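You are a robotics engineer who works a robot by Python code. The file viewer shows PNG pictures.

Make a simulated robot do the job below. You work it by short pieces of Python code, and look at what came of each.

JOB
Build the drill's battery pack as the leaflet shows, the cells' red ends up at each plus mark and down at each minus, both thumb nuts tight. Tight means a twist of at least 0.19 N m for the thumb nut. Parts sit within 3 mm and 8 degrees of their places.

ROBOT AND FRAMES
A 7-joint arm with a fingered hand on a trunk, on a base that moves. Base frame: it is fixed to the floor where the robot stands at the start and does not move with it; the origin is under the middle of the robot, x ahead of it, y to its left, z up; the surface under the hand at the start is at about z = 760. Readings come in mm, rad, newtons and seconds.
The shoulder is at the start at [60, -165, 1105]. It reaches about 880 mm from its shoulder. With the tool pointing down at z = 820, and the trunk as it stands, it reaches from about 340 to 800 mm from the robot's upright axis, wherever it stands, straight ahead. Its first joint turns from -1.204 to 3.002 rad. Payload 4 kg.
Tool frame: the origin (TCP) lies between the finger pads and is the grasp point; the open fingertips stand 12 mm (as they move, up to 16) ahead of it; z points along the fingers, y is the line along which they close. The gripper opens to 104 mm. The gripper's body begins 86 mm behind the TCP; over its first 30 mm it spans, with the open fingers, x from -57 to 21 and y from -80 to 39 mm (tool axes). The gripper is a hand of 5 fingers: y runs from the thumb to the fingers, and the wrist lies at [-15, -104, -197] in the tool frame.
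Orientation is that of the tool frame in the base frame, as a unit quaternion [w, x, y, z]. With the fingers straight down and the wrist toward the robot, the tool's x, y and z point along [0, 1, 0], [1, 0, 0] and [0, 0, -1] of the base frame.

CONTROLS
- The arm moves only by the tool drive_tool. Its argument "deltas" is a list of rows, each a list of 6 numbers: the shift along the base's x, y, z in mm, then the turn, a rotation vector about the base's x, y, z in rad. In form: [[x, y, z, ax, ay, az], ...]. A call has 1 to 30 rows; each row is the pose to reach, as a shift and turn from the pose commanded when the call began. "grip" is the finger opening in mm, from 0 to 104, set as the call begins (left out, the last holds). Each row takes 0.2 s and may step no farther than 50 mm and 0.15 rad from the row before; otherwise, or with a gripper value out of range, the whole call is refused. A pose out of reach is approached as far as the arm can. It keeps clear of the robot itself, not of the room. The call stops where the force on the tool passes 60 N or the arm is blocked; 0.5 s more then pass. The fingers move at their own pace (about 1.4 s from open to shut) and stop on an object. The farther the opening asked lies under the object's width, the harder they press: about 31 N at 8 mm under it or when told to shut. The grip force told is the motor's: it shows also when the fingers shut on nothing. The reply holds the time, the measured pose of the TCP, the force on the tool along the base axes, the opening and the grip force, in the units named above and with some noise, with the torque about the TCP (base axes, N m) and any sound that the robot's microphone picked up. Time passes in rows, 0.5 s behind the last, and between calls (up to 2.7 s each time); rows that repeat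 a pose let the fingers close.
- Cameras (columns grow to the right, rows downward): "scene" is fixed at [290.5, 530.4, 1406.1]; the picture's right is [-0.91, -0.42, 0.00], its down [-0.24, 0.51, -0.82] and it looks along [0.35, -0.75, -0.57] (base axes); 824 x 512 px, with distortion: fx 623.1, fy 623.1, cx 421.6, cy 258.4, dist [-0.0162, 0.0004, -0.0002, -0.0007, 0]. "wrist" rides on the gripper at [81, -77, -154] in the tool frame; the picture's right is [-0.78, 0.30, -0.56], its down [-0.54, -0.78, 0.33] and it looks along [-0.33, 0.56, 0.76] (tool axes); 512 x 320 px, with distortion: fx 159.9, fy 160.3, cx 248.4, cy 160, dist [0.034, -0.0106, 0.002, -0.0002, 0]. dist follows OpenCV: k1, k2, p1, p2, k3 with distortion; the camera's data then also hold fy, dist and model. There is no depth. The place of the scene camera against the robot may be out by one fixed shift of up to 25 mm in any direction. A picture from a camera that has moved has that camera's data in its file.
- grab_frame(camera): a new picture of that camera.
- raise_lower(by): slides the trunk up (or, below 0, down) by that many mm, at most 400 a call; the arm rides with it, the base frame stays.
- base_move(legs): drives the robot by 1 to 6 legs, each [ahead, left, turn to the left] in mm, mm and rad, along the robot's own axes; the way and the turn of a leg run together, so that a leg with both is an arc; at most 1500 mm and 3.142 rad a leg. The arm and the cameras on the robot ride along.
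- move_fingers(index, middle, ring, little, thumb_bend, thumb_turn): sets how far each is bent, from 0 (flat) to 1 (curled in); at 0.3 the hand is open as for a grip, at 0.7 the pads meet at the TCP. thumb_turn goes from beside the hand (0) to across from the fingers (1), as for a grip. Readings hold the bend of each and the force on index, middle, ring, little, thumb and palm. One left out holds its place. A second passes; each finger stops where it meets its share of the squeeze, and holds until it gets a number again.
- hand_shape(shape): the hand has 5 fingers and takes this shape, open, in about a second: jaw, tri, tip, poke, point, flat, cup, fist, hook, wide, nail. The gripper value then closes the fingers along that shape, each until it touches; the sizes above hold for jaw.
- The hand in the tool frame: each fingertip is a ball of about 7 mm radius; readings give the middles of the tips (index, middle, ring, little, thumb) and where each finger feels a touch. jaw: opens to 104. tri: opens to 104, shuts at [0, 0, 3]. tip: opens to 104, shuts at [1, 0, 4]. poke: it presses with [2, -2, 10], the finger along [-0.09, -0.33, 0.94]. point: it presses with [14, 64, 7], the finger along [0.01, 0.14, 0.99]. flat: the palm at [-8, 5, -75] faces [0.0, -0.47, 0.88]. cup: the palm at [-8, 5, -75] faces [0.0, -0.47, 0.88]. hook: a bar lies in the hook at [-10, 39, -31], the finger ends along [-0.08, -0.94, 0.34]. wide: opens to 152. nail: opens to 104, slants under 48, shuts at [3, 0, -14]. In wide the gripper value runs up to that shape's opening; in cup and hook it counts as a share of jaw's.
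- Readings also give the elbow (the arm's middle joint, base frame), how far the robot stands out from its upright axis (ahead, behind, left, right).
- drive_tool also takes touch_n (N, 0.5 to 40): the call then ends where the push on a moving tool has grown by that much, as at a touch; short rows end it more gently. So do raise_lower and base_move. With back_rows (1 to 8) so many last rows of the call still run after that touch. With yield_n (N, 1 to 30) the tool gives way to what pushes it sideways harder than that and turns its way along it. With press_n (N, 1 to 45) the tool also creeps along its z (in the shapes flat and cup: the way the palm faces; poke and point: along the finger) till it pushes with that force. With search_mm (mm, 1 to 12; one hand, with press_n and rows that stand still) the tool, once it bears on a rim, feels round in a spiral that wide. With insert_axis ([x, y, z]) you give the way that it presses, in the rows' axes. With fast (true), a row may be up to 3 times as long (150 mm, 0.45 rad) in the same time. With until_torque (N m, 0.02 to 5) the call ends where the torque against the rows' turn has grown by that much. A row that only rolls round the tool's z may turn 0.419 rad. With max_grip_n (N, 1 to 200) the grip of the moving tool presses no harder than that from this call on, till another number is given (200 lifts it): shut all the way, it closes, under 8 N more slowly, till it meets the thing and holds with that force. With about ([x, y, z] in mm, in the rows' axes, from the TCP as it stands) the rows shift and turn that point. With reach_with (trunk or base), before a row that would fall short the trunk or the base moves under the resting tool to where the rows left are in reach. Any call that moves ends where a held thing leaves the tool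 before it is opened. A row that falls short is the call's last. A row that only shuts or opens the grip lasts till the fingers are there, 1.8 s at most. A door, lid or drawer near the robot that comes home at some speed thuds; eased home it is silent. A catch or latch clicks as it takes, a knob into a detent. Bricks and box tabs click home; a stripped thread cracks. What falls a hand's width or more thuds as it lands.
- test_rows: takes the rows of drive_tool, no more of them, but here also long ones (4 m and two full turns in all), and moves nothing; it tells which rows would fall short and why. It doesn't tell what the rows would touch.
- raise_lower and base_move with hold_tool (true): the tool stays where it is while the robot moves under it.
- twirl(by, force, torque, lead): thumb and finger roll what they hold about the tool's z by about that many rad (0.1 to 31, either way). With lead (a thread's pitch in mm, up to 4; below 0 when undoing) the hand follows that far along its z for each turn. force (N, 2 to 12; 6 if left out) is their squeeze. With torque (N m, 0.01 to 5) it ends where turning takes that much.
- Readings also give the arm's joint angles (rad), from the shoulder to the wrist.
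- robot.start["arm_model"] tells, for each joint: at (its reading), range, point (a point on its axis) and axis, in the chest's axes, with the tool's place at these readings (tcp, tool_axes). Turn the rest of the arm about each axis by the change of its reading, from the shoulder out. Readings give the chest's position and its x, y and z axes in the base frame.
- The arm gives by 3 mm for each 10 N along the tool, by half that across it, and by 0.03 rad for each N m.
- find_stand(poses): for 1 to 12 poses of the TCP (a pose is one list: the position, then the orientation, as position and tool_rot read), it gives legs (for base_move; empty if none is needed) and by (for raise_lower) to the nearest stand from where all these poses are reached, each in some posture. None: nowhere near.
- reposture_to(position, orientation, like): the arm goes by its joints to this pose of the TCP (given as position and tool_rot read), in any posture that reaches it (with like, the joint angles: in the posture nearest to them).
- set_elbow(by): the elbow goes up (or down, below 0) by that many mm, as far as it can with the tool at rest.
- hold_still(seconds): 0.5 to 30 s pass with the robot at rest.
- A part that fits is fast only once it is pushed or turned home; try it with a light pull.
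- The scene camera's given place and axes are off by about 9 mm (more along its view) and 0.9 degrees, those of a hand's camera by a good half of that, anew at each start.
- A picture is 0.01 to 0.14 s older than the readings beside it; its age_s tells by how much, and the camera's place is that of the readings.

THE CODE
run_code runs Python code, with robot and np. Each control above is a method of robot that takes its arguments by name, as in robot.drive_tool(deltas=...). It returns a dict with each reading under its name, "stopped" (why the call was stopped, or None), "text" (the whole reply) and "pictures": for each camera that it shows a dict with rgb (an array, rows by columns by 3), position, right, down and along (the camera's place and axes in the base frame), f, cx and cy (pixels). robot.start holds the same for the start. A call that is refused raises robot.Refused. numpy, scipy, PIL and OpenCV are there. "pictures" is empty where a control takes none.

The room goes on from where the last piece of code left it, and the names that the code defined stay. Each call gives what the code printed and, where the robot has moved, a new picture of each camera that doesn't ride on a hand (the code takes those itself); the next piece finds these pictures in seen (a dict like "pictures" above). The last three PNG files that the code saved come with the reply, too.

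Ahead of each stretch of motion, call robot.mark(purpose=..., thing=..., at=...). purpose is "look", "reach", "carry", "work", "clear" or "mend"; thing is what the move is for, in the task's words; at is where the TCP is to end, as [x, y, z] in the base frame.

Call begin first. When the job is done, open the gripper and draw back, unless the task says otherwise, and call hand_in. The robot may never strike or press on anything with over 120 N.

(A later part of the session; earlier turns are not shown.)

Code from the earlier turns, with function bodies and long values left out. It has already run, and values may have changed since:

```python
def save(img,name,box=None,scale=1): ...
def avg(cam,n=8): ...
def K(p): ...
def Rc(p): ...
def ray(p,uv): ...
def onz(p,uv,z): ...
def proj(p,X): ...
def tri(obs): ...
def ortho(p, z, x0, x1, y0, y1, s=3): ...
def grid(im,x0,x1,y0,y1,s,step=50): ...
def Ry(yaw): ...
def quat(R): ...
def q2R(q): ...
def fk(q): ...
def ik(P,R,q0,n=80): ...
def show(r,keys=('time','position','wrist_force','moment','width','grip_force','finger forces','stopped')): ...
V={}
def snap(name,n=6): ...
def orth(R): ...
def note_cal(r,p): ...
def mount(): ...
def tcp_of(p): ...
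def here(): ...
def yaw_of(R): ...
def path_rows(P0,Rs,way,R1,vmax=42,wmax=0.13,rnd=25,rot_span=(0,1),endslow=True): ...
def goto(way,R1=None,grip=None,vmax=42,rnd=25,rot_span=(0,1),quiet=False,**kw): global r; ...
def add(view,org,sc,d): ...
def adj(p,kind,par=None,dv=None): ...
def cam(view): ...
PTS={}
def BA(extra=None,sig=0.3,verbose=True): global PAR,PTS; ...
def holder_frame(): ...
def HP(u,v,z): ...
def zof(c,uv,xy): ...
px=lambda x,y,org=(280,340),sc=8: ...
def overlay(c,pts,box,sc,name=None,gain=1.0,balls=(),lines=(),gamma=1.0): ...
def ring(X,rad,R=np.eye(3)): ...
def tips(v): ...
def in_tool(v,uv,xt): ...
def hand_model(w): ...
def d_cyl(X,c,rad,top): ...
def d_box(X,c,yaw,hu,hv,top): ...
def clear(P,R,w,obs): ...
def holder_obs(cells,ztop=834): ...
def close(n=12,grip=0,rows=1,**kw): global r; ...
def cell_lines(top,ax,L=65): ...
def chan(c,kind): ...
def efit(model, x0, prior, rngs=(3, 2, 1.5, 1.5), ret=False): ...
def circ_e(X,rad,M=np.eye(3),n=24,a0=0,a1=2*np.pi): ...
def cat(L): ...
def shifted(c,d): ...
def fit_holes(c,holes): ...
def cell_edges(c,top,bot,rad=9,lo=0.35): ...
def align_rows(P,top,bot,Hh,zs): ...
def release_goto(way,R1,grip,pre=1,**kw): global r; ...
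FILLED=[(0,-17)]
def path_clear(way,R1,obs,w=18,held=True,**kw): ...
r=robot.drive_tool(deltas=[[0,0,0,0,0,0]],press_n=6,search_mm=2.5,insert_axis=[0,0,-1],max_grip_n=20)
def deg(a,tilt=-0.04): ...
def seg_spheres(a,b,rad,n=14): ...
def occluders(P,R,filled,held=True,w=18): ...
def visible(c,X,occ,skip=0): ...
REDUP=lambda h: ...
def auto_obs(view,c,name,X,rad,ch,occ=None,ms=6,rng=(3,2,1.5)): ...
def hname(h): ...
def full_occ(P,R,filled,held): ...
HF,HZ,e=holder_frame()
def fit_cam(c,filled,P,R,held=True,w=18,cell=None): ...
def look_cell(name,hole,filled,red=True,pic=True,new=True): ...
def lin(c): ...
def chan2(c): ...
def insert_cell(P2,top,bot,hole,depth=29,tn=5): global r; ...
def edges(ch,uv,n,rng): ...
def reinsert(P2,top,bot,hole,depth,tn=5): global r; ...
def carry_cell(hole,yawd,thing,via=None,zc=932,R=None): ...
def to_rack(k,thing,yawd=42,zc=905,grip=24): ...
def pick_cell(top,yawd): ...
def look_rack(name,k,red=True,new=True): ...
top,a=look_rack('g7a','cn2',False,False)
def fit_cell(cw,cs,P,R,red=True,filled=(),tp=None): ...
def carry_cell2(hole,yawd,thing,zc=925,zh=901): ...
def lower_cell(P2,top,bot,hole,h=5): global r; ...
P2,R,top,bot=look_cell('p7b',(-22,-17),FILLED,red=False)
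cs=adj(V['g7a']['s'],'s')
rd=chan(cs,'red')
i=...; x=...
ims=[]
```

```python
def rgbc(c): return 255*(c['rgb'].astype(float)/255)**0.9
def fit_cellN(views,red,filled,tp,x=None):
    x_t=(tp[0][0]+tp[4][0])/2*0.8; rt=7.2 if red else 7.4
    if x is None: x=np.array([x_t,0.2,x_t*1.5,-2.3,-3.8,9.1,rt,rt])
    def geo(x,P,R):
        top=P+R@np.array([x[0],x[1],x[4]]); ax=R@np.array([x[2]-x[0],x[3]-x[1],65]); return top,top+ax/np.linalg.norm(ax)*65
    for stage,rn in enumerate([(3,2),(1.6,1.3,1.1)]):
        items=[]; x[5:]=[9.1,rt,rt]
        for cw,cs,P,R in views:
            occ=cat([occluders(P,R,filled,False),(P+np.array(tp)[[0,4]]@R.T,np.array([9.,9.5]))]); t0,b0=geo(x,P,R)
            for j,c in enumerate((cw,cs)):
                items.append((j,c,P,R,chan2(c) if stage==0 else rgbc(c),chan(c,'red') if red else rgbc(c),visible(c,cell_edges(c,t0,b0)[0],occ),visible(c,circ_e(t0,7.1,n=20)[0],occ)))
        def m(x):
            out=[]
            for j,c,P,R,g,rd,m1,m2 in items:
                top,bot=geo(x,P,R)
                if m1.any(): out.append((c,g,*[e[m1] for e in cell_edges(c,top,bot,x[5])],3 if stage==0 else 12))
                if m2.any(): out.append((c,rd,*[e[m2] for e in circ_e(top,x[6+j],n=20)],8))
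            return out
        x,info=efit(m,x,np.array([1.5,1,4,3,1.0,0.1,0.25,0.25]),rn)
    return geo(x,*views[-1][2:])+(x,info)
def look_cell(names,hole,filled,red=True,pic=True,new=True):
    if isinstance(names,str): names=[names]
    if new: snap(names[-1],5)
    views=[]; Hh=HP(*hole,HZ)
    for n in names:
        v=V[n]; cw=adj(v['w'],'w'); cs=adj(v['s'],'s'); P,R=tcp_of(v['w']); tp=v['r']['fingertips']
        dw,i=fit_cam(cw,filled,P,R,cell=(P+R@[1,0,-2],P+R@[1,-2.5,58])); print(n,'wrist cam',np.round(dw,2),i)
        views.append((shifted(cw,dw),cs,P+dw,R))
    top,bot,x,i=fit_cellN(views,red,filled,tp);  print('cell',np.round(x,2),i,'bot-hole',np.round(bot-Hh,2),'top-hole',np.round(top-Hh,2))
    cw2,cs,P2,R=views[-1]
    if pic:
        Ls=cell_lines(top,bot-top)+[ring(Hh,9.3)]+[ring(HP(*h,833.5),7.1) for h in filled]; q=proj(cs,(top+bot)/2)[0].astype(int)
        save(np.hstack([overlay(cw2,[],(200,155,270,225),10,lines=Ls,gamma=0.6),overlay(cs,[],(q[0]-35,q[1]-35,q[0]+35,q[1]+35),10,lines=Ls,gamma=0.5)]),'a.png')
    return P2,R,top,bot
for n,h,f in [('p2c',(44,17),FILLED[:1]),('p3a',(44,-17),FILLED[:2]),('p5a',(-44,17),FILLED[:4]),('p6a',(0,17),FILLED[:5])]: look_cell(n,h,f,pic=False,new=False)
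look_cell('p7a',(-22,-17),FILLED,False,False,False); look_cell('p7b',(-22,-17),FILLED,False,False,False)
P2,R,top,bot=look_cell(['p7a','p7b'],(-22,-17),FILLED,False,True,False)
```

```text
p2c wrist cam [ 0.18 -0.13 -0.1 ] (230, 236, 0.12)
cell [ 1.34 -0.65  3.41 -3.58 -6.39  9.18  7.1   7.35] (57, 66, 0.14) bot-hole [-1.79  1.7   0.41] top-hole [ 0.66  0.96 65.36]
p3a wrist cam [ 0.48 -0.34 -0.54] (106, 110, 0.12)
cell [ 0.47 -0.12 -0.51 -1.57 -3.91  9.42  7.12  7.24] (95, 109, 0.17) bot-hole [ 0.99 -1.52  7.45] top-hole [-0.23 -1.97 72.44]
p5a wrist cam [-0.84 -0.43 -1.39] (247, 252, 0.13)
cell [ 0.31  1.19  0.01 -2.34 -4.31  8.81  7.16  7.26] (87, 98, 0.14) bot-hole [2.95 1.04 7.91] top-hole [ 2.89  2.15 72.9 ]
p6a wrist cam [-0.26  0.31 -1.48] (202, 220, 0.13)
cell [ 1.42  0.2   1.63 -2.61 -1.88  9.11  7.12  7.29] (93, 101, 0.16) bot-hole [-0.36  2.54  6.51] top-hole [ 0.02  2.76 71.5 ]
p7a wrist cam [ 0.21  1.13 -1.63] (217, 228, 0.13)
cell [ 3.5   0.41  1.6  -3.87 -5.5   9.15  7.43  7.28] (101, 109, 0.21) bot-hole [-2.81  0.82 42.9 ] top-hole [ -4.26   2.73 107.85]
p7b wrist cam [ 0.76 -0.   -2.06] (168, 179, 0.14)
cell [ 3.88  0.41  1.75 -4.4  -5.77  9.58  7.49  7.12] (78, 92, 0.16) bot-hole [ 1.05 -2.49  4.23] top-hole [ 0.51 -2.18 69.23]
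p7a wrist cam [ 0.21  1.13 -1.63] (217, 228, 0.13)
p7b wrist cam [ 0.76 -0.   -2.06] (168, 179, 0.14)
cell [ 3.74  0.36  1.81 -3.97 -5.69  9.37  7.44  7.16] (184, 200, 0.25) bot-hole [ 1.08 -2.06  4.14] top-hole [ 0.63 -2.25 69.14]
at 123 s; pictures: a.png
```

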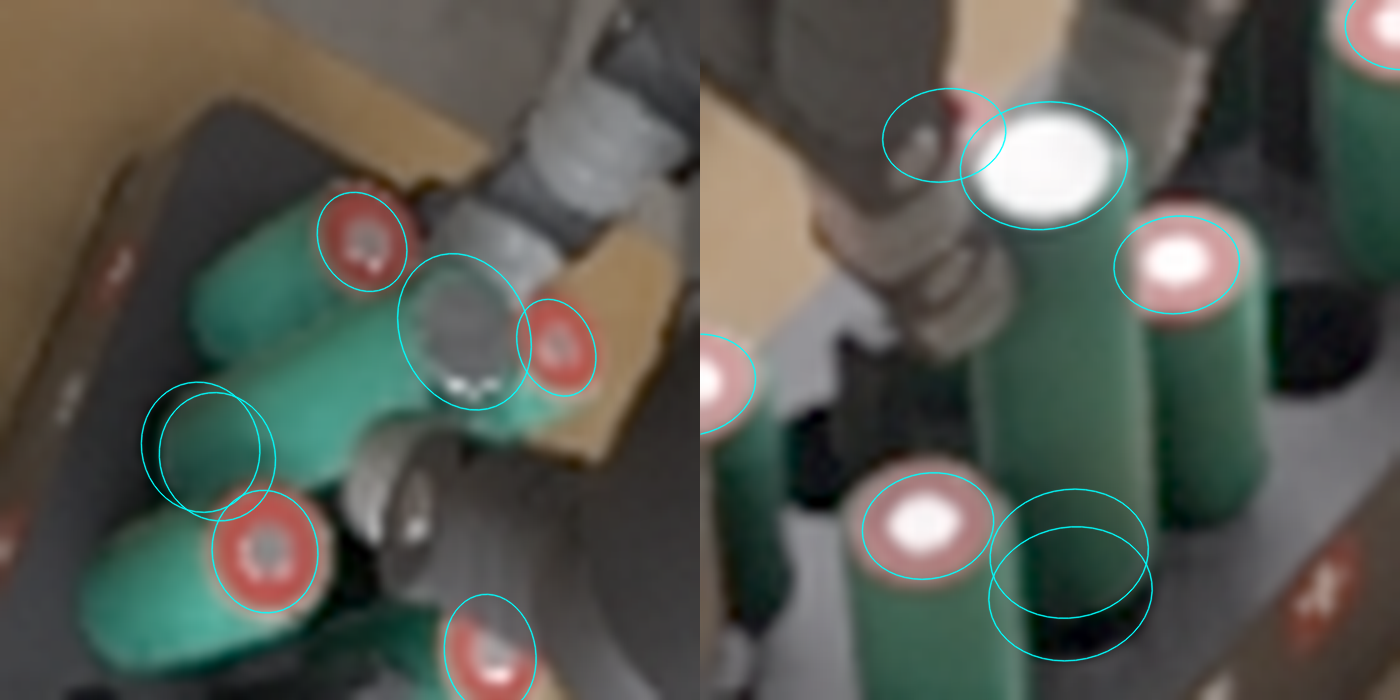

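```python
def insert_low(P2,top,bot,hole,ztcp=846.5,tn=4):
    global r
    h0=bot[2]-HZ; depth=HZ-(ztcp-(P2[2]-bot[2])); print('depth',round(depth,1))
    zs=[HZ+max(h0-1,3),HZ+max(h0-2.5,2.5),HZ+1,HZ-1.5,HZ-4.5,HZ-(4.5+depth)/2,HZ-depth]
    r=robot.drive_tool(deltas=align_rows(P2,top,bot,HP(*hole,HZ),zs),touch_n=tn); show(r); print('   tcp',np.round(here()[0],1))
insert_low(P2,top,bot,(-22,-17))
v=snap('p7c',3); q=proj(cam('S'),HP(-22,-17,825))[0].astype(int)
save(np.hstack([overlay(v['w'],[],(200,155,270,225),10,gamma=0.6),overlay(v['s'],[],(q[0]-35,q[1]-35,q[0]+35,q[1]+35),10,gamma=0.5)]),'a.png')
```

```text
depth 11.5
time 124.6 | position [551.3, 132.8, 849.2] | wrist_force [-0.6, -0.5, -1.3] | moment [0.01, 0.01, -0.02] | width 10.9 | grip_force 12.2 | finger forces [11.6, 0.0, 0.0, 0.1, 11.5, 0.0] | stopped None
   >> touch: [[1.5, 7.8, 3.7], -, -, -, [1.8, -9.3, 2.2]]
   tcp [551.1 133.5 847.5]
at 125 s; pictures: scene, a.png
```

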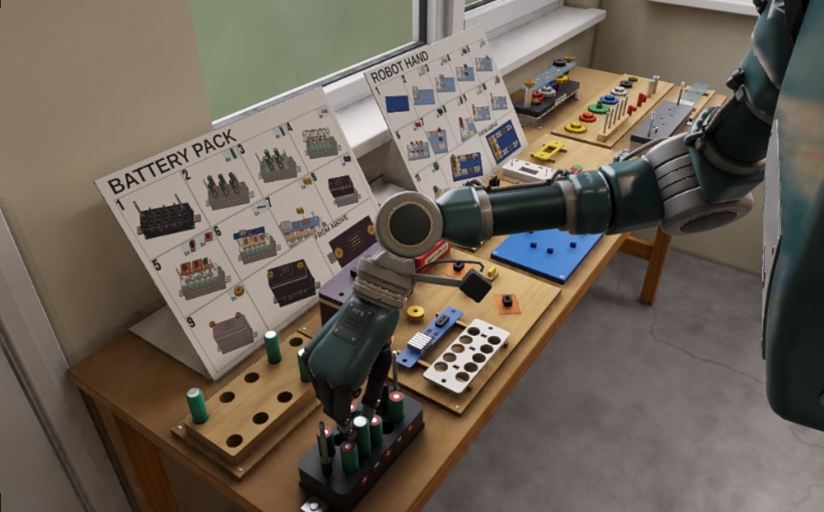

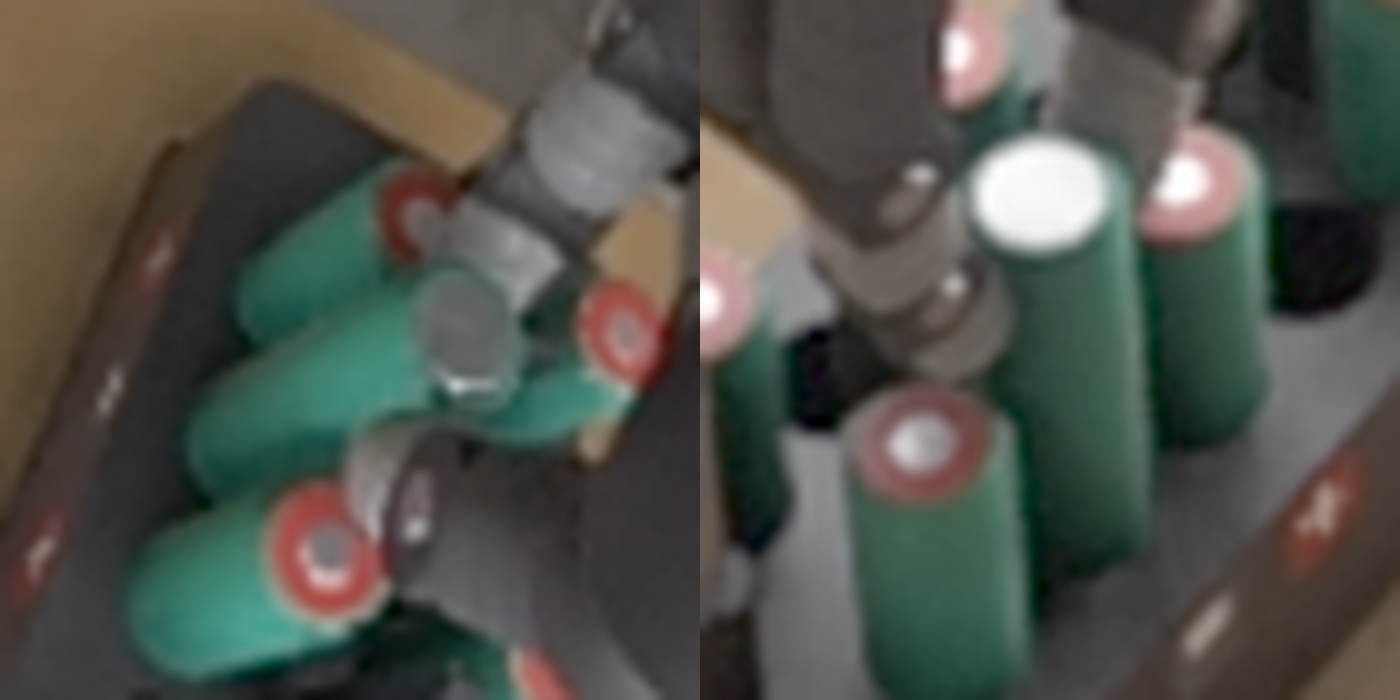

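```python
FILLED.append((-22,-17))
def pick_cell(top,yawd):
    R=deg(yawd); G=top-[0,0,4.0]-R@[0.3,-0.1,0]
    goto([G+[0,0,12],G],R,grip=31,vmax=11,rnd=5)
    close(12)
to_rack('cf1','cell (red end down)',yawd=88,zc=902)
top,a=look_rack('g8a','cf1',red=False)
cs=adj(V['g8a']['s'],'s')
save(np.hstack([a,overlay(cs,[],(310,370,410,470),7,lines=[ring(HP(*h,833.5),9) for h in FILLED],gamma=0.7)]),'b.png')
```

```text
time 127.9 | position [759.7, 164.5, 856.8] | wrist_force [-0.2, 0.0, -0.3] | moment [0.02, -0.01, -0.01] | width 23.2 | grip_force 0.0 | finger forces [0.0, 0.1, 0.0, 0.0, 0.0, 0.1] | stopped None
   tcp [760.5 165.5 855.6] err [ 1.6 -0.9  0.2] rot err [ 0.001  -0.0021  0.0004] rows 10
rack cell seen off by [ 0.58 -0.61  8.06] (46, 48, 0.15)
at 128 s; pictures: scene, b.png
```

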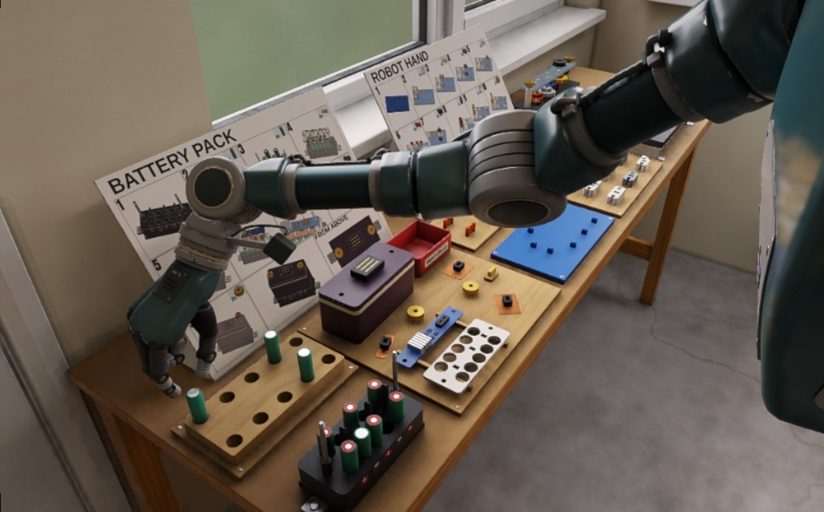

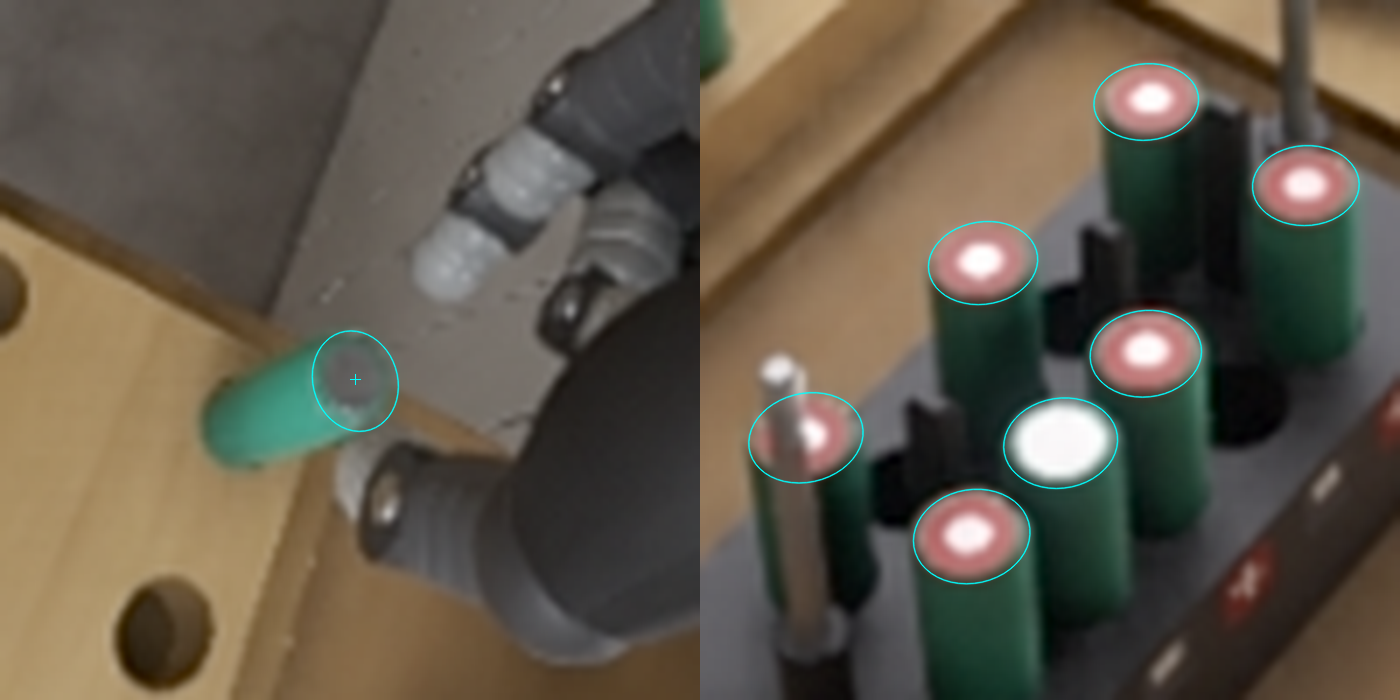

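```python
pick_cell(top,88)
carry_cell2((-22,17),88,'cell (red end down)')
P2,R,top,bot=look_cell('p8a',(-22,17),FILLED,red=False)
if np.linalg.norm((bot-HP(-22,17,0))[:2])<6:
    lower_cell(P2,top,bot,(-22,17))
    P2,R,top,bot=look_cell(['p8a','p8b'],(-22,17),FILLED,red=False)
```

```text
time 129.2 | position [760.6, 165.5, 830.1] | wrist_force [0.0, 0.1, -0.2] | moment [0.02, 0.0, -0.02] | width 32.5 | grip_force 0.0 | finger forces [0.1, 0.1, 0.0, 0.1, 0.0, 0.1] | stopped None
   tcp [760.  166.5 831.4] err [0.2 0.7 2. ] rot err [-0.0004 -0.0033  0.0006] rows 4
time 131.0 | position [760.4, 165.2, 830.0] | wrist_force [0.7, -0.1, 0.3] | moment [-0.01, 0.0, -0.03] | width 14.5 | grip_force 10.5 | finger forces [8.2, 0.0, 0.1, 0.0, 8.2, 0.0] | stopped None
   >> mean force: [-0.21, -0.3, 0.26] / touch: [[0.7, 9.6, 2.6], -, -, -, [2.1, -9.1, 3.2]]
   tips [1.2, 12.6, 3.3] [-0.3, -14.5, 3.4]
clear [99.  99.  99.  99.  80.6 46.6 25.  12.7  3.3]
time 133.4 | position [580.8, 127.6, 900.7] | wrist_force [0.6, -0.3, -0.6] | moment [0.04, -0.03, 0.02] | width 13.7 | grip_force 12.1 | finger forces [10.6, 0.0, 0.1, 0.0, 10.4, 0.1] | stopped None
   >> touch: [[1.1, 9.0, 2.9], -, -, -, [2.2, -8.4, 3.1]]
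   tcp [581.  129.2 900.2] err [-1.6  0.6 -0.8] rot err [-0.0052  0.0047  0.001 ] rows 9
[2.3, 13.1, 4.4] [1.3, -13.0, 3.2]
p8a wrist cam [ 0.87  0.08 -0.42] (201, 208, 0.13)
cell [ 3.63  1.57  2.47 -3.09 -3.6   8.83  7.68  7.29] (104, 111, 0.16) bot-hole [-2.8   0.01 39.75] top-hole [ -3.22   2.59 104.7 ]
time 135.6 | position [585.8, 125.3, 865.5] | wrist_force [0.5, 0.5, -0.2] | moment [-0.02, -0.03, 0.0] | width 13.7 | grip_force 12.0 | finger forces [10.7, 0.1, 0.1, 0.0, 10.7, 0.2] | stopped None
   >> touch: [[2.1, 9.5, 3.2], -, -, -, [2.9, -7.6, 2.9]]
p8a wrist cam [ 0.87  0.08 -0.42] (201, 208, 0.13)
p8b wrist cam [ 0.32 -0.54 -0.79] (183, 197, 0.14)
cell [ 3.75  1.67  2.54 -3.15 -3.7   8.88  7.85  7.24] (165, 195, 0.16) bot-hole [-0.03  0.28  4.61] top-hole [ 0.19  0.33 69.61]
at 136 s; pictures: scene, a.png
```

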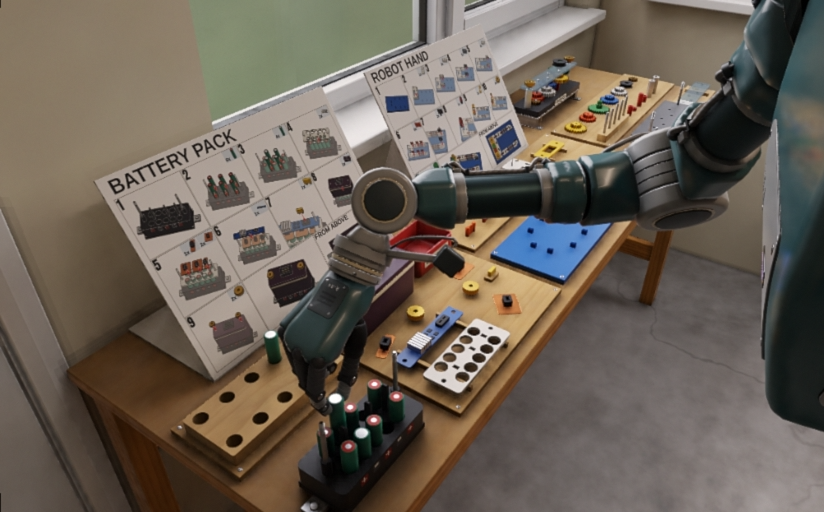

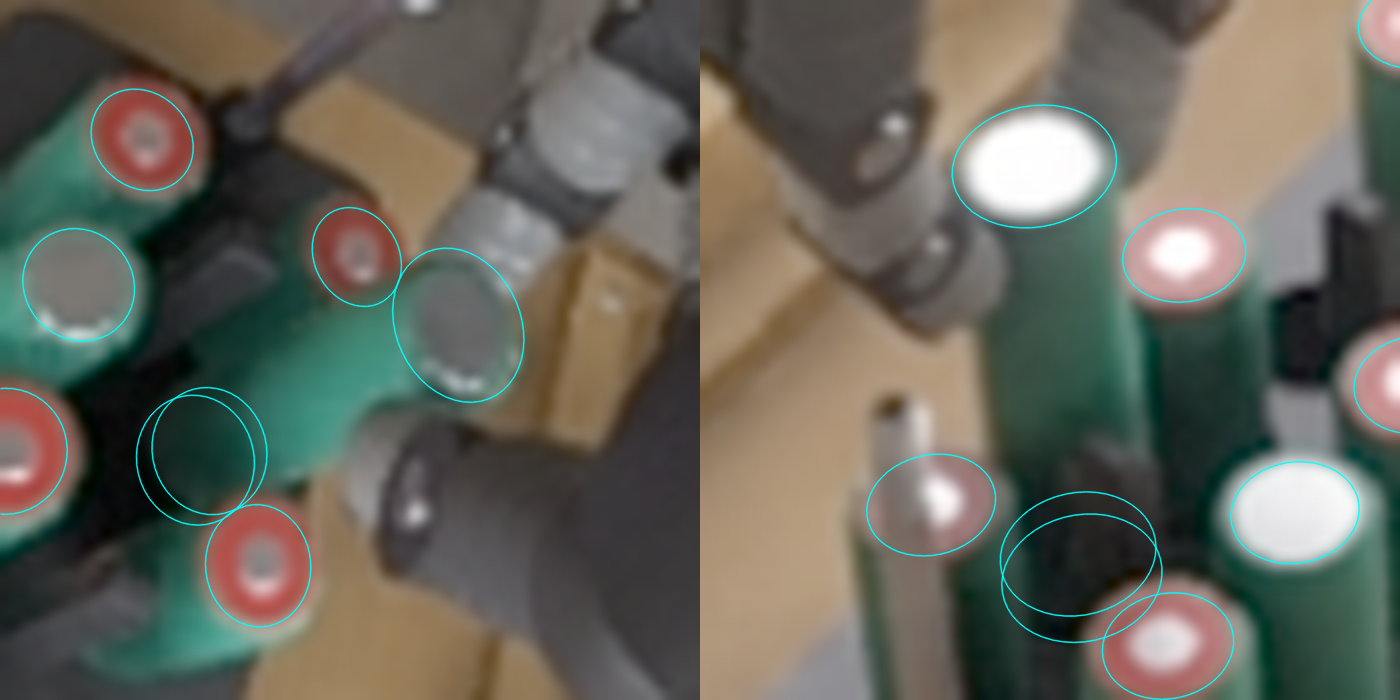

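```python
insert_low(P2,top,bot,(-22,17))
if r['stopped']:
    P2,R,top,bot=look_cell('p8c',(-22,17),FILLED,red=False)
else:
    FILLED.append((-22,17))
    to_rack('cn4','cell (red end down)',yawd=88,zc=898)
    top,a=look_rack('g9a','cn4',red=False)
    cs=adj(V['g9a']['s'],'s')
    save(np.hstack([a,overlay(cs,[],(310,370,410,470),7,lines=[ring(HP(*h,833.5),9) for h in FILLED],gamma=0.7)]),'b.png')
```

```text
depth 13.4
time 137.4 | position [584.7, 123.8, 848.2] | wrist_force [-0.5, 0.9, 0.7] | moment [-0.04, 0.02, -0.01] | width 13.8 | grip_force 11.9 | finger forces [11.4, 0.0, 0.1, 0.0, 12.8, 0.0] | stopped None
   >> touch: [[2.4, 9.2, 3.3], -, -, -, [2.7, -9.4, 4.6]]
   tcp [584.5 125.5 849. ]
time 139.9 | position [677.8, 49.3, 852.7] | wrist_force [-0.3, 0.3, -0.3] | moment [0.02, -0.02, 0.01] | width 24.0 | grip_force 0.0 | finger forces [0.0, 0.0, 0.1, 0.0, 0.0, 0.1] | stopped None
   tcp [677.6  51.8 852.2] err [-0.9  0.1 -3. ] rot err [ 0.0024  0.0014 -0.0033] rows 7
rack cell seen off by [-0.79 -0.54  8.48] (40, 40, 0.22)
at 140 s; pictures: scene, b.png
```

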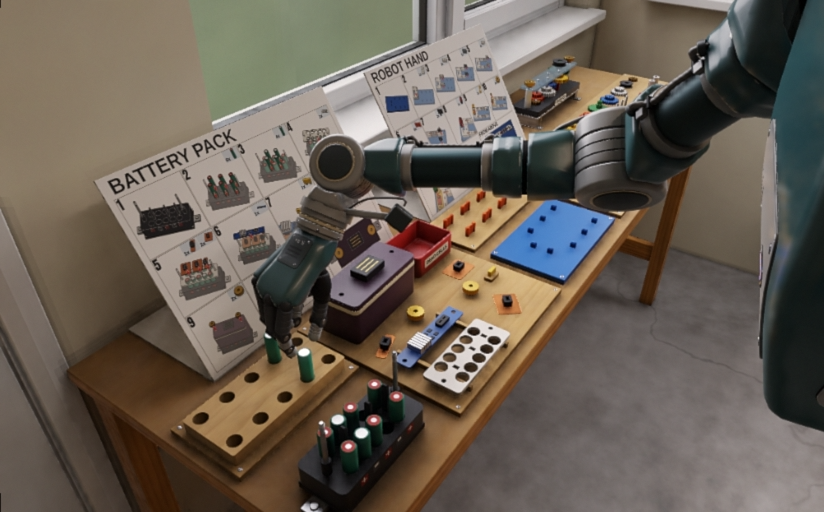

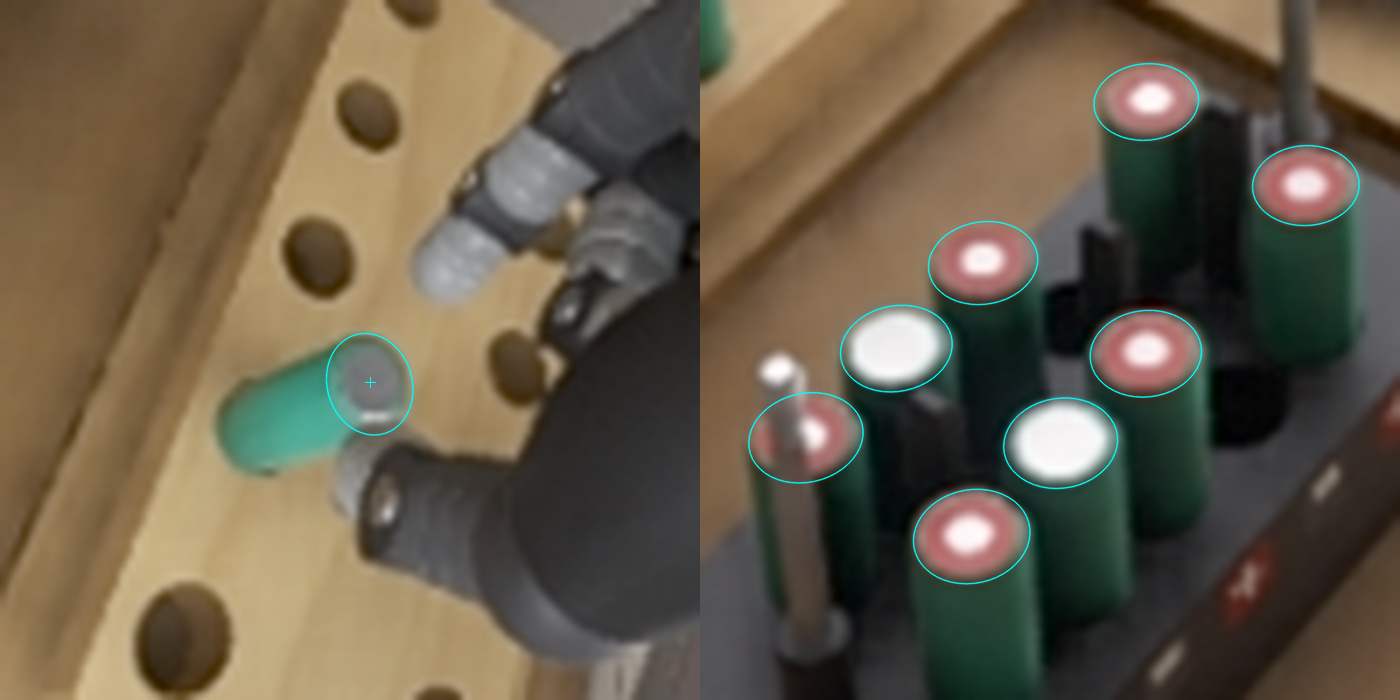

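```python
def pick_cell(top,yawd):
    R=deg(yawd); G=top-[0,0,4.0]-R@[-1.0,-0.1,0]
    goto([G+[0,0,12],G],R,grip=31,vmax=11,rnd=5)
    close(12)
pick_cell(top,85)
carry_cell2((22,-17),83,'cell (red end down)')
P2,R,top,bot=look_cell('p9a',(22,-17),FILLED,red=False)
if np.linalg.norm((bot-HP(22,-17,0))[:2])<6:
    lower_cell(P2,top,bot,(22,-17))
    P2,R,top,bot=look_cell(['p9a','p9b'],(22,-17),FILLED,red=False)
```

```text
time 141.0 | position [677.9, 51.0, 830.6] | wrist_force [-0.3, 0.7, 0.0] | moment [0.02, 0.0, 0.01] | width 29.8 | grip_force 0.1 | finger forces [0.0, 0.1, 0.1, 0.0, 0.1, 0.1] | stopped None
   tcp [677.6  51.6 830.9] err [0.9 0.  1.7] rot err [-0.0016  0.0018 -0.0021] rows 3
time 142.5 | position [677.9, 50.7, 830.6] | wrist_force [-0.2, -0.6, 0.2] | moment [0.0, -0.01, 0.03] | width 13.6 | grip_force 11.8 | finger forces [11.4, 0.0, 0.1, 0.0, 11.4, 0.1] | stopped None
   >> mean force: [0.12, 0.08, 0.04] / touch: [[0.7, 7.7, 4.0], -, -, -, [-0.8, -9.7, 2.9]]
   tips [1.2, 11.6, 3.4] [-0.1, -14.7, 3.0]
clear [89.4 89.5 86.3 53.4 25.9 13.6  9.8  3.3]
time 144.8 | position [543.1, 89.5, 899.1] | wrist_force [-0.3, 0.0, -0.3] | moment [-0.03, 0.03, 0.0] | width 13.6 | grip_force 11.6 | finger forces [11.6, 0.1, 0.1, 0.0, 11.7, 0.0] | stopped None
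   >> touch: [[1.4, 8.2, 4.0], -, -, -, [0.2, -10.6, 2.9]]
   tcp [541.5  91.9 898.9] err [ 0.7  1.1 -2.1] rot err [ 0.0022 -0.003   0.0028] rows 8
[1.2, 11.6, 3.4] [-0.1, -15.2, 2.1]
p9a wrist cam [-0.1   0.02 -0.2 ] (136, 141, 0.13)
cell [-0.05  0.03 -0.78 -2.98 -3.55  9.12  7.81  7.34] (108, 110, 0.21) bot-hole [ 1.12  0.42 38.52] top-hole [  0.34   0.87 103.52]
time 146.8 | position [541.5, 88.5, 866.9] | wrist_force [0.2, 0.2, -0.3] | moment [0.02, 0.04, 0.02] | width 13.6 | grip_force 12.4 | finger forces [11.5, 0.0, 0.1, 0.0, 11.6, 0.0] | stopped None
   >> touch: [[0.8, 7.4, 4.8], -, -, -, [0.0, -9.6, 3.3]]
p9a wrist cam [-0.1   0.02 -0.2 ] (136, 141, 0.13)
p9b wrist cam [-0.22 -0.62 -0.86] (74, 76, 0.13)
cell [-0.09  0.03 -0.46 -3.05 -3.99  9.37  7.84  7.32] (193, 204, 0.22) bot-hole [-0.7  -1.37  5.94] top-hole [-0.2  -1.24 70.94]
at 147 s; pictures: scene, a.png
```

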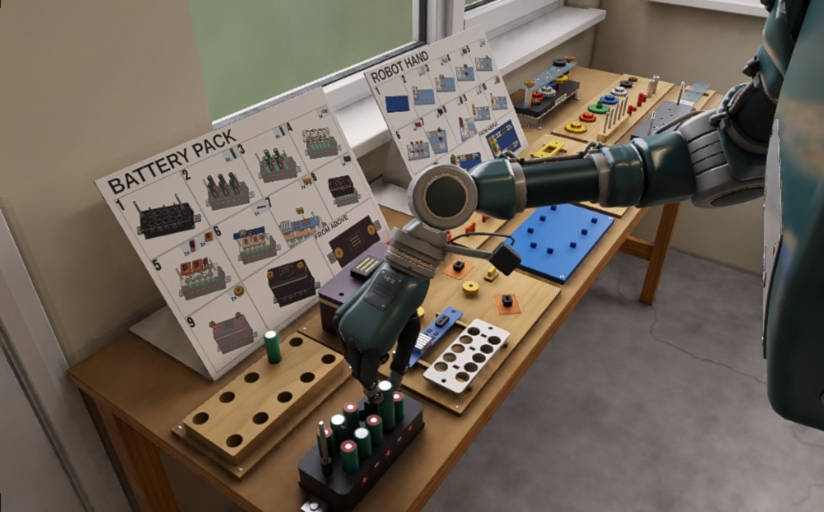

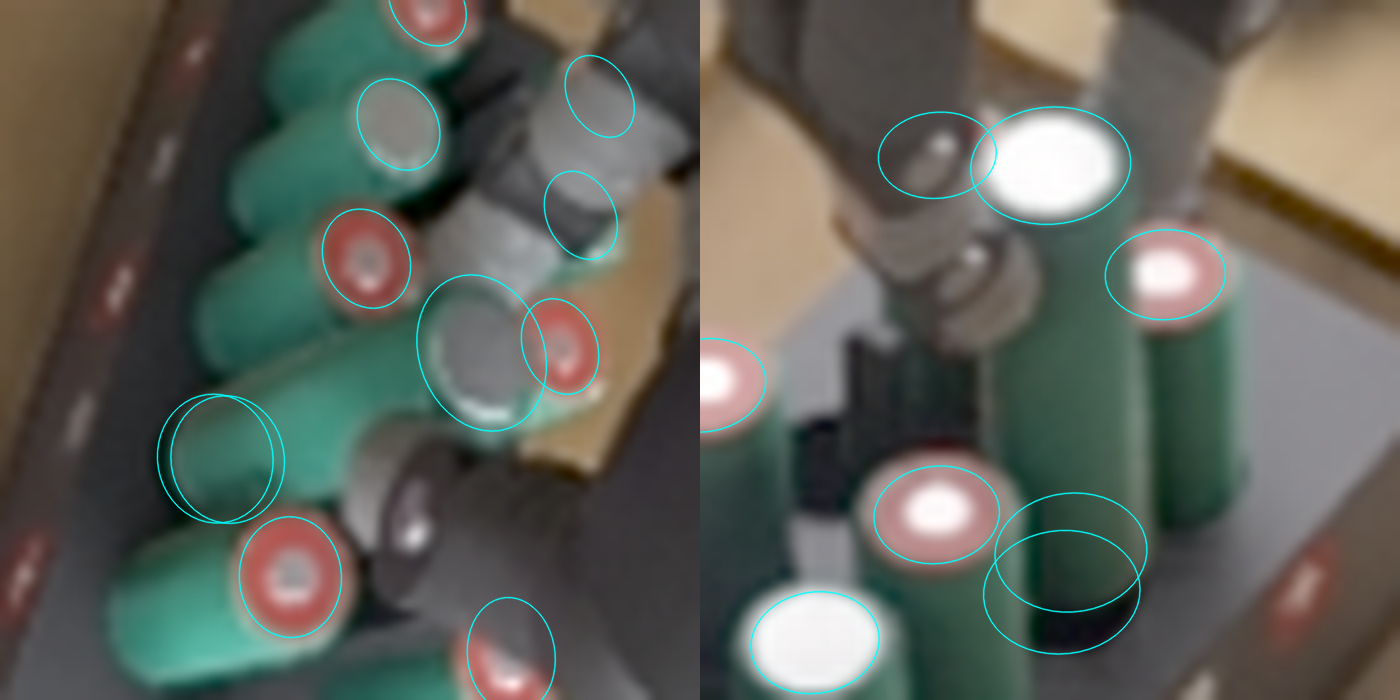

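```python
insert_low(P2,top,bot,(22,-17))
if r['stopped']:
    P2,R,top,bot=look_cell('p9c',(22,-17),FILLED,red=False)
else:
    FILLED.append((22,-17))
    to_rack('cf4','cell (red end down)',yawd=88,zc=908)
    top,a=look_rack('g10a','cf4',red=False)
    cs=adj(V['g10a']['s'],'s')
    save(np.hstack([a,overlay(cs,[],(310,370,410,470),7,lines=[ring(HP(*h,833.5),9) for h in FILLED],gamma=0.7)]),'b.png')
```

```text
depth 13.3
time 148.7 | position [539.8, 90.5, 848.8] | wrist_force [0.5, -0.7, -1.6] | moment [0.05, 0.01, -0.01] | width 13.8 | grip_force 11.8 | finger forces [11.5, 0.1, 0.1, 0.0, 11.9, 0.1] | stopped None
   >> touch: [[0.9, 7.6, 4.0], -, -, -, [-0.1, -10.0, 3.6]]
   tcp [539.3  92.  848.2]
time 152.1 | position [738.1, 40.3, 856.7] | wrist_force [-0.4, 0.1, -0.8] | moment [0.04, -0.04, 0.03] | width 24.2 | grip_force 0.1 | finger forces [0.1, 0.0, 0.0, 0.0, 0.0, 0.0] | stopped None
   tcp [738.5  42.1 855.9] err [0.6 0.1 0.6] rot err [-0.0051  0.0013 -0.0052] rows 10
rack cell seen off by [1.96 0.56 7.64] (43, 43, 0.1)
at 152 s; pictures: scene, b.png
```

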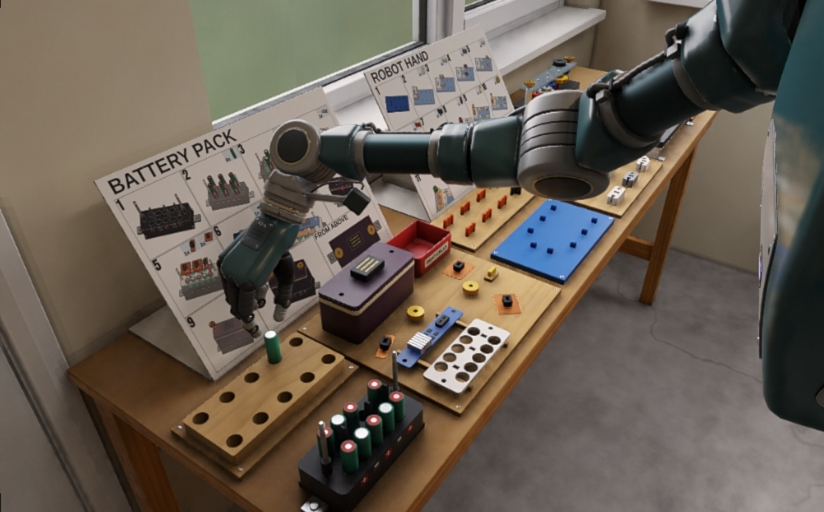

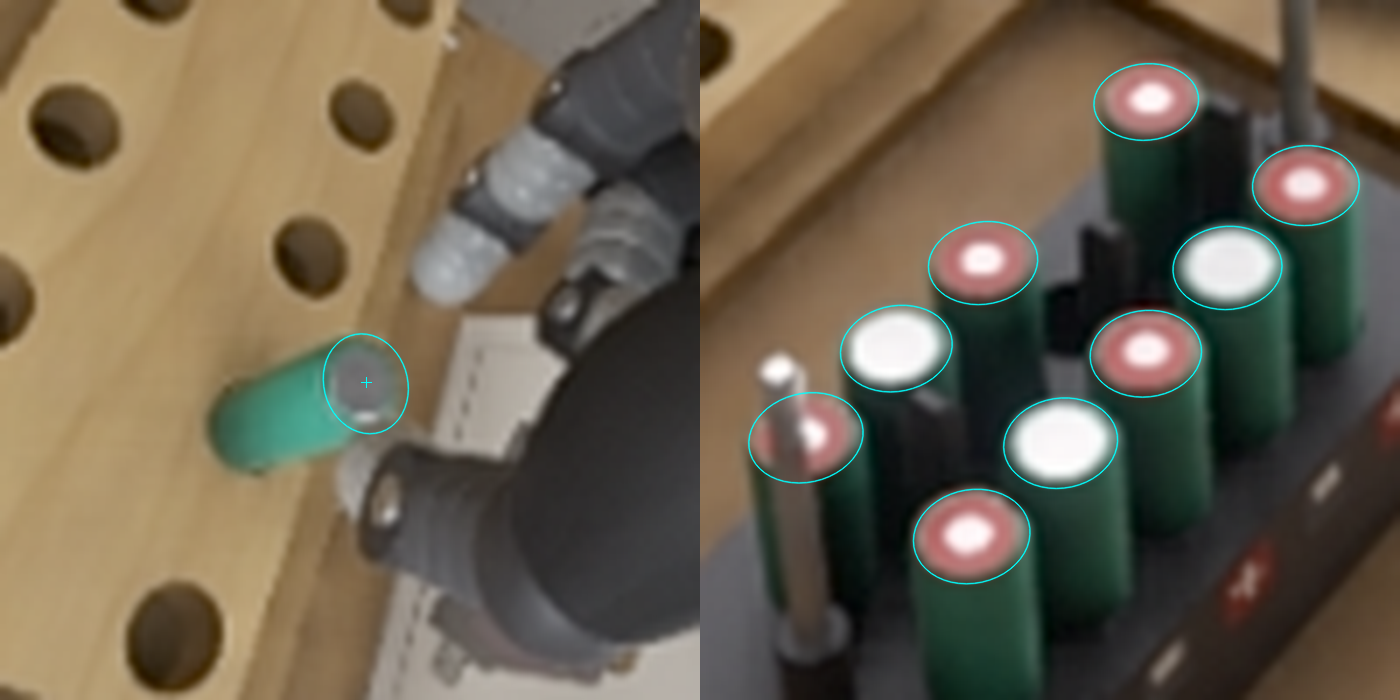

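```python
pick_cell(top,90)
carry_cell2((22,17),95,'cell (red end down)')
P2,R,top,bot=look_cell('p10a',(22,17),FILLED,red=False)
if np.linalg.norm((bot-HP(22,17,0))[:2])<6:
    lower_cell(P2,top,bot,(22,17))
    P2,R,top,bot=look_cell(['p10a','p10b'],(22,17),FILLED,red=False)
```

```text
time 153.4 | position [740.0, 39.8, 828.5] | wrist_force [0.2, -0.2, -0.4] | moment [-0.01, 0.0, 0.0] | width 30.6 | grip_force 0.1 | finger forces [0.1, 0.1, 0.1, 0.1, 0.0, 0.0] | stopped None
   tcp [740.2  42.7 828. ] err [ 1.3 -0.  -1.2] rot err [ 0.0006 -0.0026 -0.0034] rows 4
time 155.6 | position [740.0, 39.3, 828.4] | wrist_force [0.1, 0.6, -0.4] | moment [-0.01, 0.0, 0.03] | width 14.1 | grip_force 11.9 | finger forces [10.4, 0.0, 0.0, 0.0, 10.1, 0.0] | stopped None
   >> mean force: [-0.03, -0.14, 0.16] / touch: [[3.4, 6.8, 3.9], -, -, -, [2.3, -11.0, 2.9]]
   tips [2.0, 11.7, 3.7] [-0.8, -15.1, 2.2]
clear [99.  99.  99.  99.  83.3 50.6 28.9 12.3  3.2]
time 157.8 | position [577.0, 83.4, 899.8] | wrist_force [0.0, 0.5, -0.6] | moment [-0.01, 0.02, 0.02] | width 14.1 | grip_force 12.2 | finger forces [10.1, 0.0, 0.0, 0.0, 10.2, 0.0] | stopped None
   >> touch: [[2.8, 7.1, 3.9], -, -, -, [1.3, -10.0, 3.2]]
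   tcp [575.6  86.3 899. ] err [ 0.2  1.1 -2. ] rot err [0.0047 0.0051 0.0048] rows 9
[2.0, 11.7, 3.7] [1.2, -14.8, 2.0]
p10a wrist cam [ 0.23 -0.71  0.16] (122, 126, 0.25)
cell [ 4.57  0.16  3.62 -4.44 -7.3   8.76  7.08  7.28] (102, 110, 0.19) bot-hole [-2.87 -1.41 42.77] top-hole [ -3.33   0.34 107.74]
time 159.8 | position [579.8, 85.1, 864.8] | wrist_force [0.3, -0.8, -0.2] | moment [0.0, 0.0, 0.01] | width 14.1 | grip_force 11.7 | finger forces [10.0, 0.0, 0.0, 0.0, 10.2, 0.0] | stopped None
   >> touch: [[2.3, 7.1, 4.4], -, -, -, [2.0, -10.3, 3.1]]
p10a wrist cam [ 0.23 -0.71  0.16] (122, 126, 0.25)
p10b wrist cam [ 1.14 -0.03  0.25] (104, 108, 0.22)
cell [ 4.51  0.39  3.49 -4.72 -7.14  8.97  7.03  7.26] (171, 191, 0.25) bot-hole [0.15 0.04 7.2 ] top-hole [-0.22  0.95 72.19]
at 160 s; pictures: scene, a.png
```

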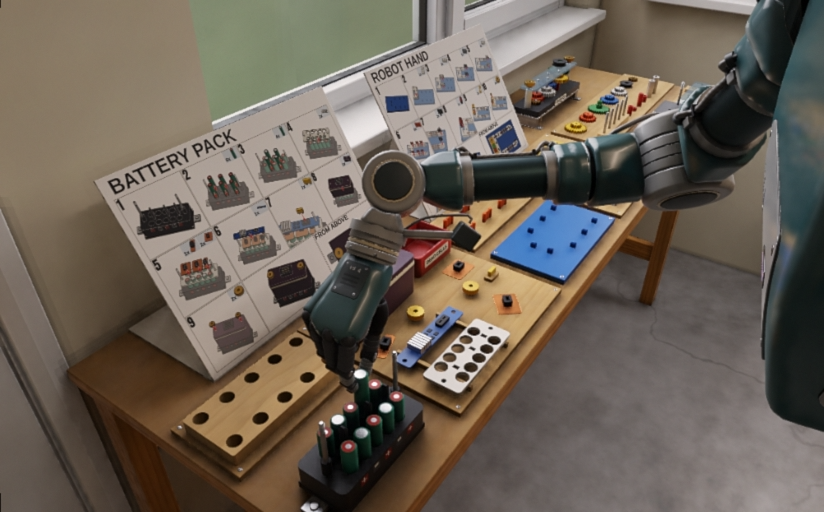

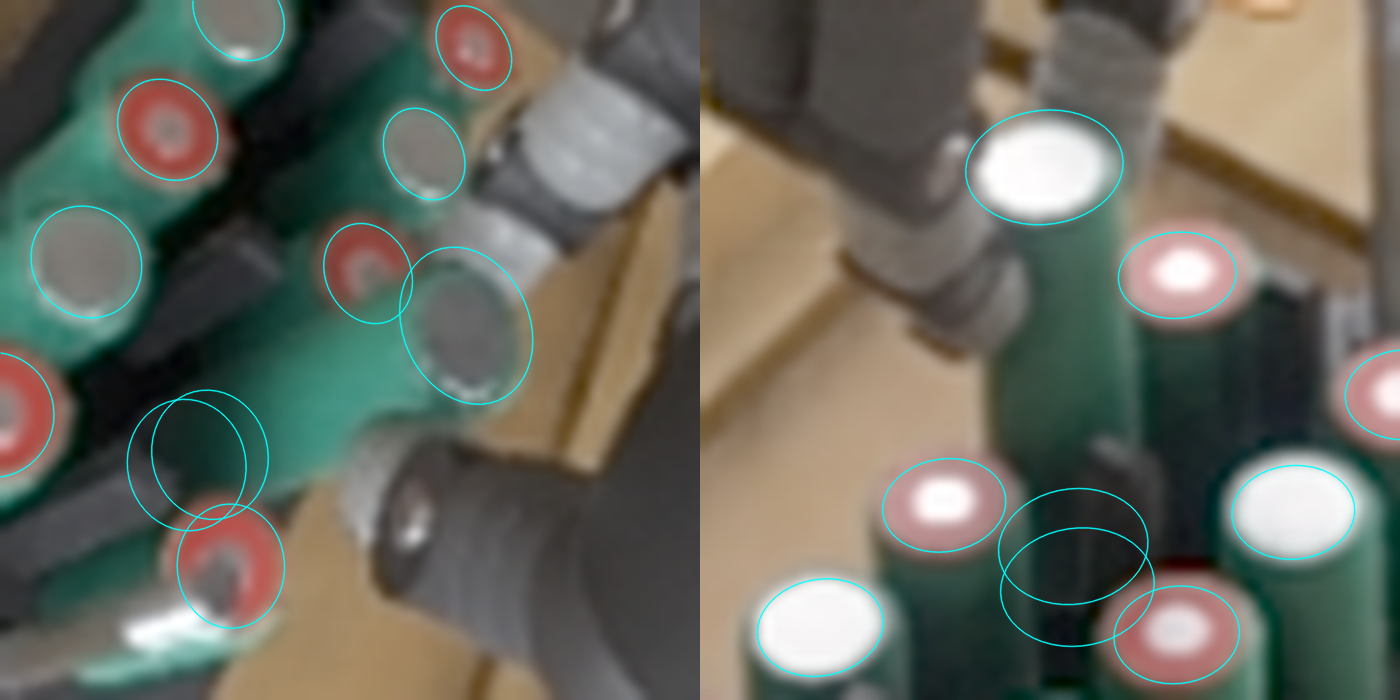

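```python
insert_low(P2,top,bot,(22,17),846)
if r['stopped']:
    P2,R,top,bot=look_cell('p10c',(22,17),FILLED,red=False)
# spacer and board from the close views
for n,name in [('v2','b.png'),('v3','c.png')]:
    B=(440,660,-220,30); save(grid(ortho(cam(n),782,*B,5),*B,5,20),name)
```

```text
depth 10.6
time 161.4 | position [579.0, 83.6, 857.2] | wrist_force [0.4, 0.2, -0.3] | moment [-0.01, 0.02, 0.0] | width 14.5 | grip_force 12.2 | finger forces [10.5, 0.1, 0.0, 0.1, 10.9, 0.1] | stopped stopped in row 5: the force on the tool changed by as much as was asked; the commanded pose now lies on the row's line, as far along as the tool got
   >> touch: [[2.9, 7.0, 2.7], -, -, -, [1.9, -10.3, 3.0]] / stopped in row 5: the force on the tool changed by as much as was asked; the commanded pose now lies on the row's line, as far along as the tool got
   tcp [578.6  84.8 858. ]
p10c wrist cam [ 0.13  0.23 -1.04] (105, 108, 0.22)
cell [ 3.33  0.02  3.61 -5.03 -5.79  9.2   7.51  7.24] (63, 69, 0.15) bot-hole [-0.55 -0.24 -0.92] top-hole [ 0.89 -0.52 64.06]
at 161 s; pictures: scene, a.png, b.png, c.png
```

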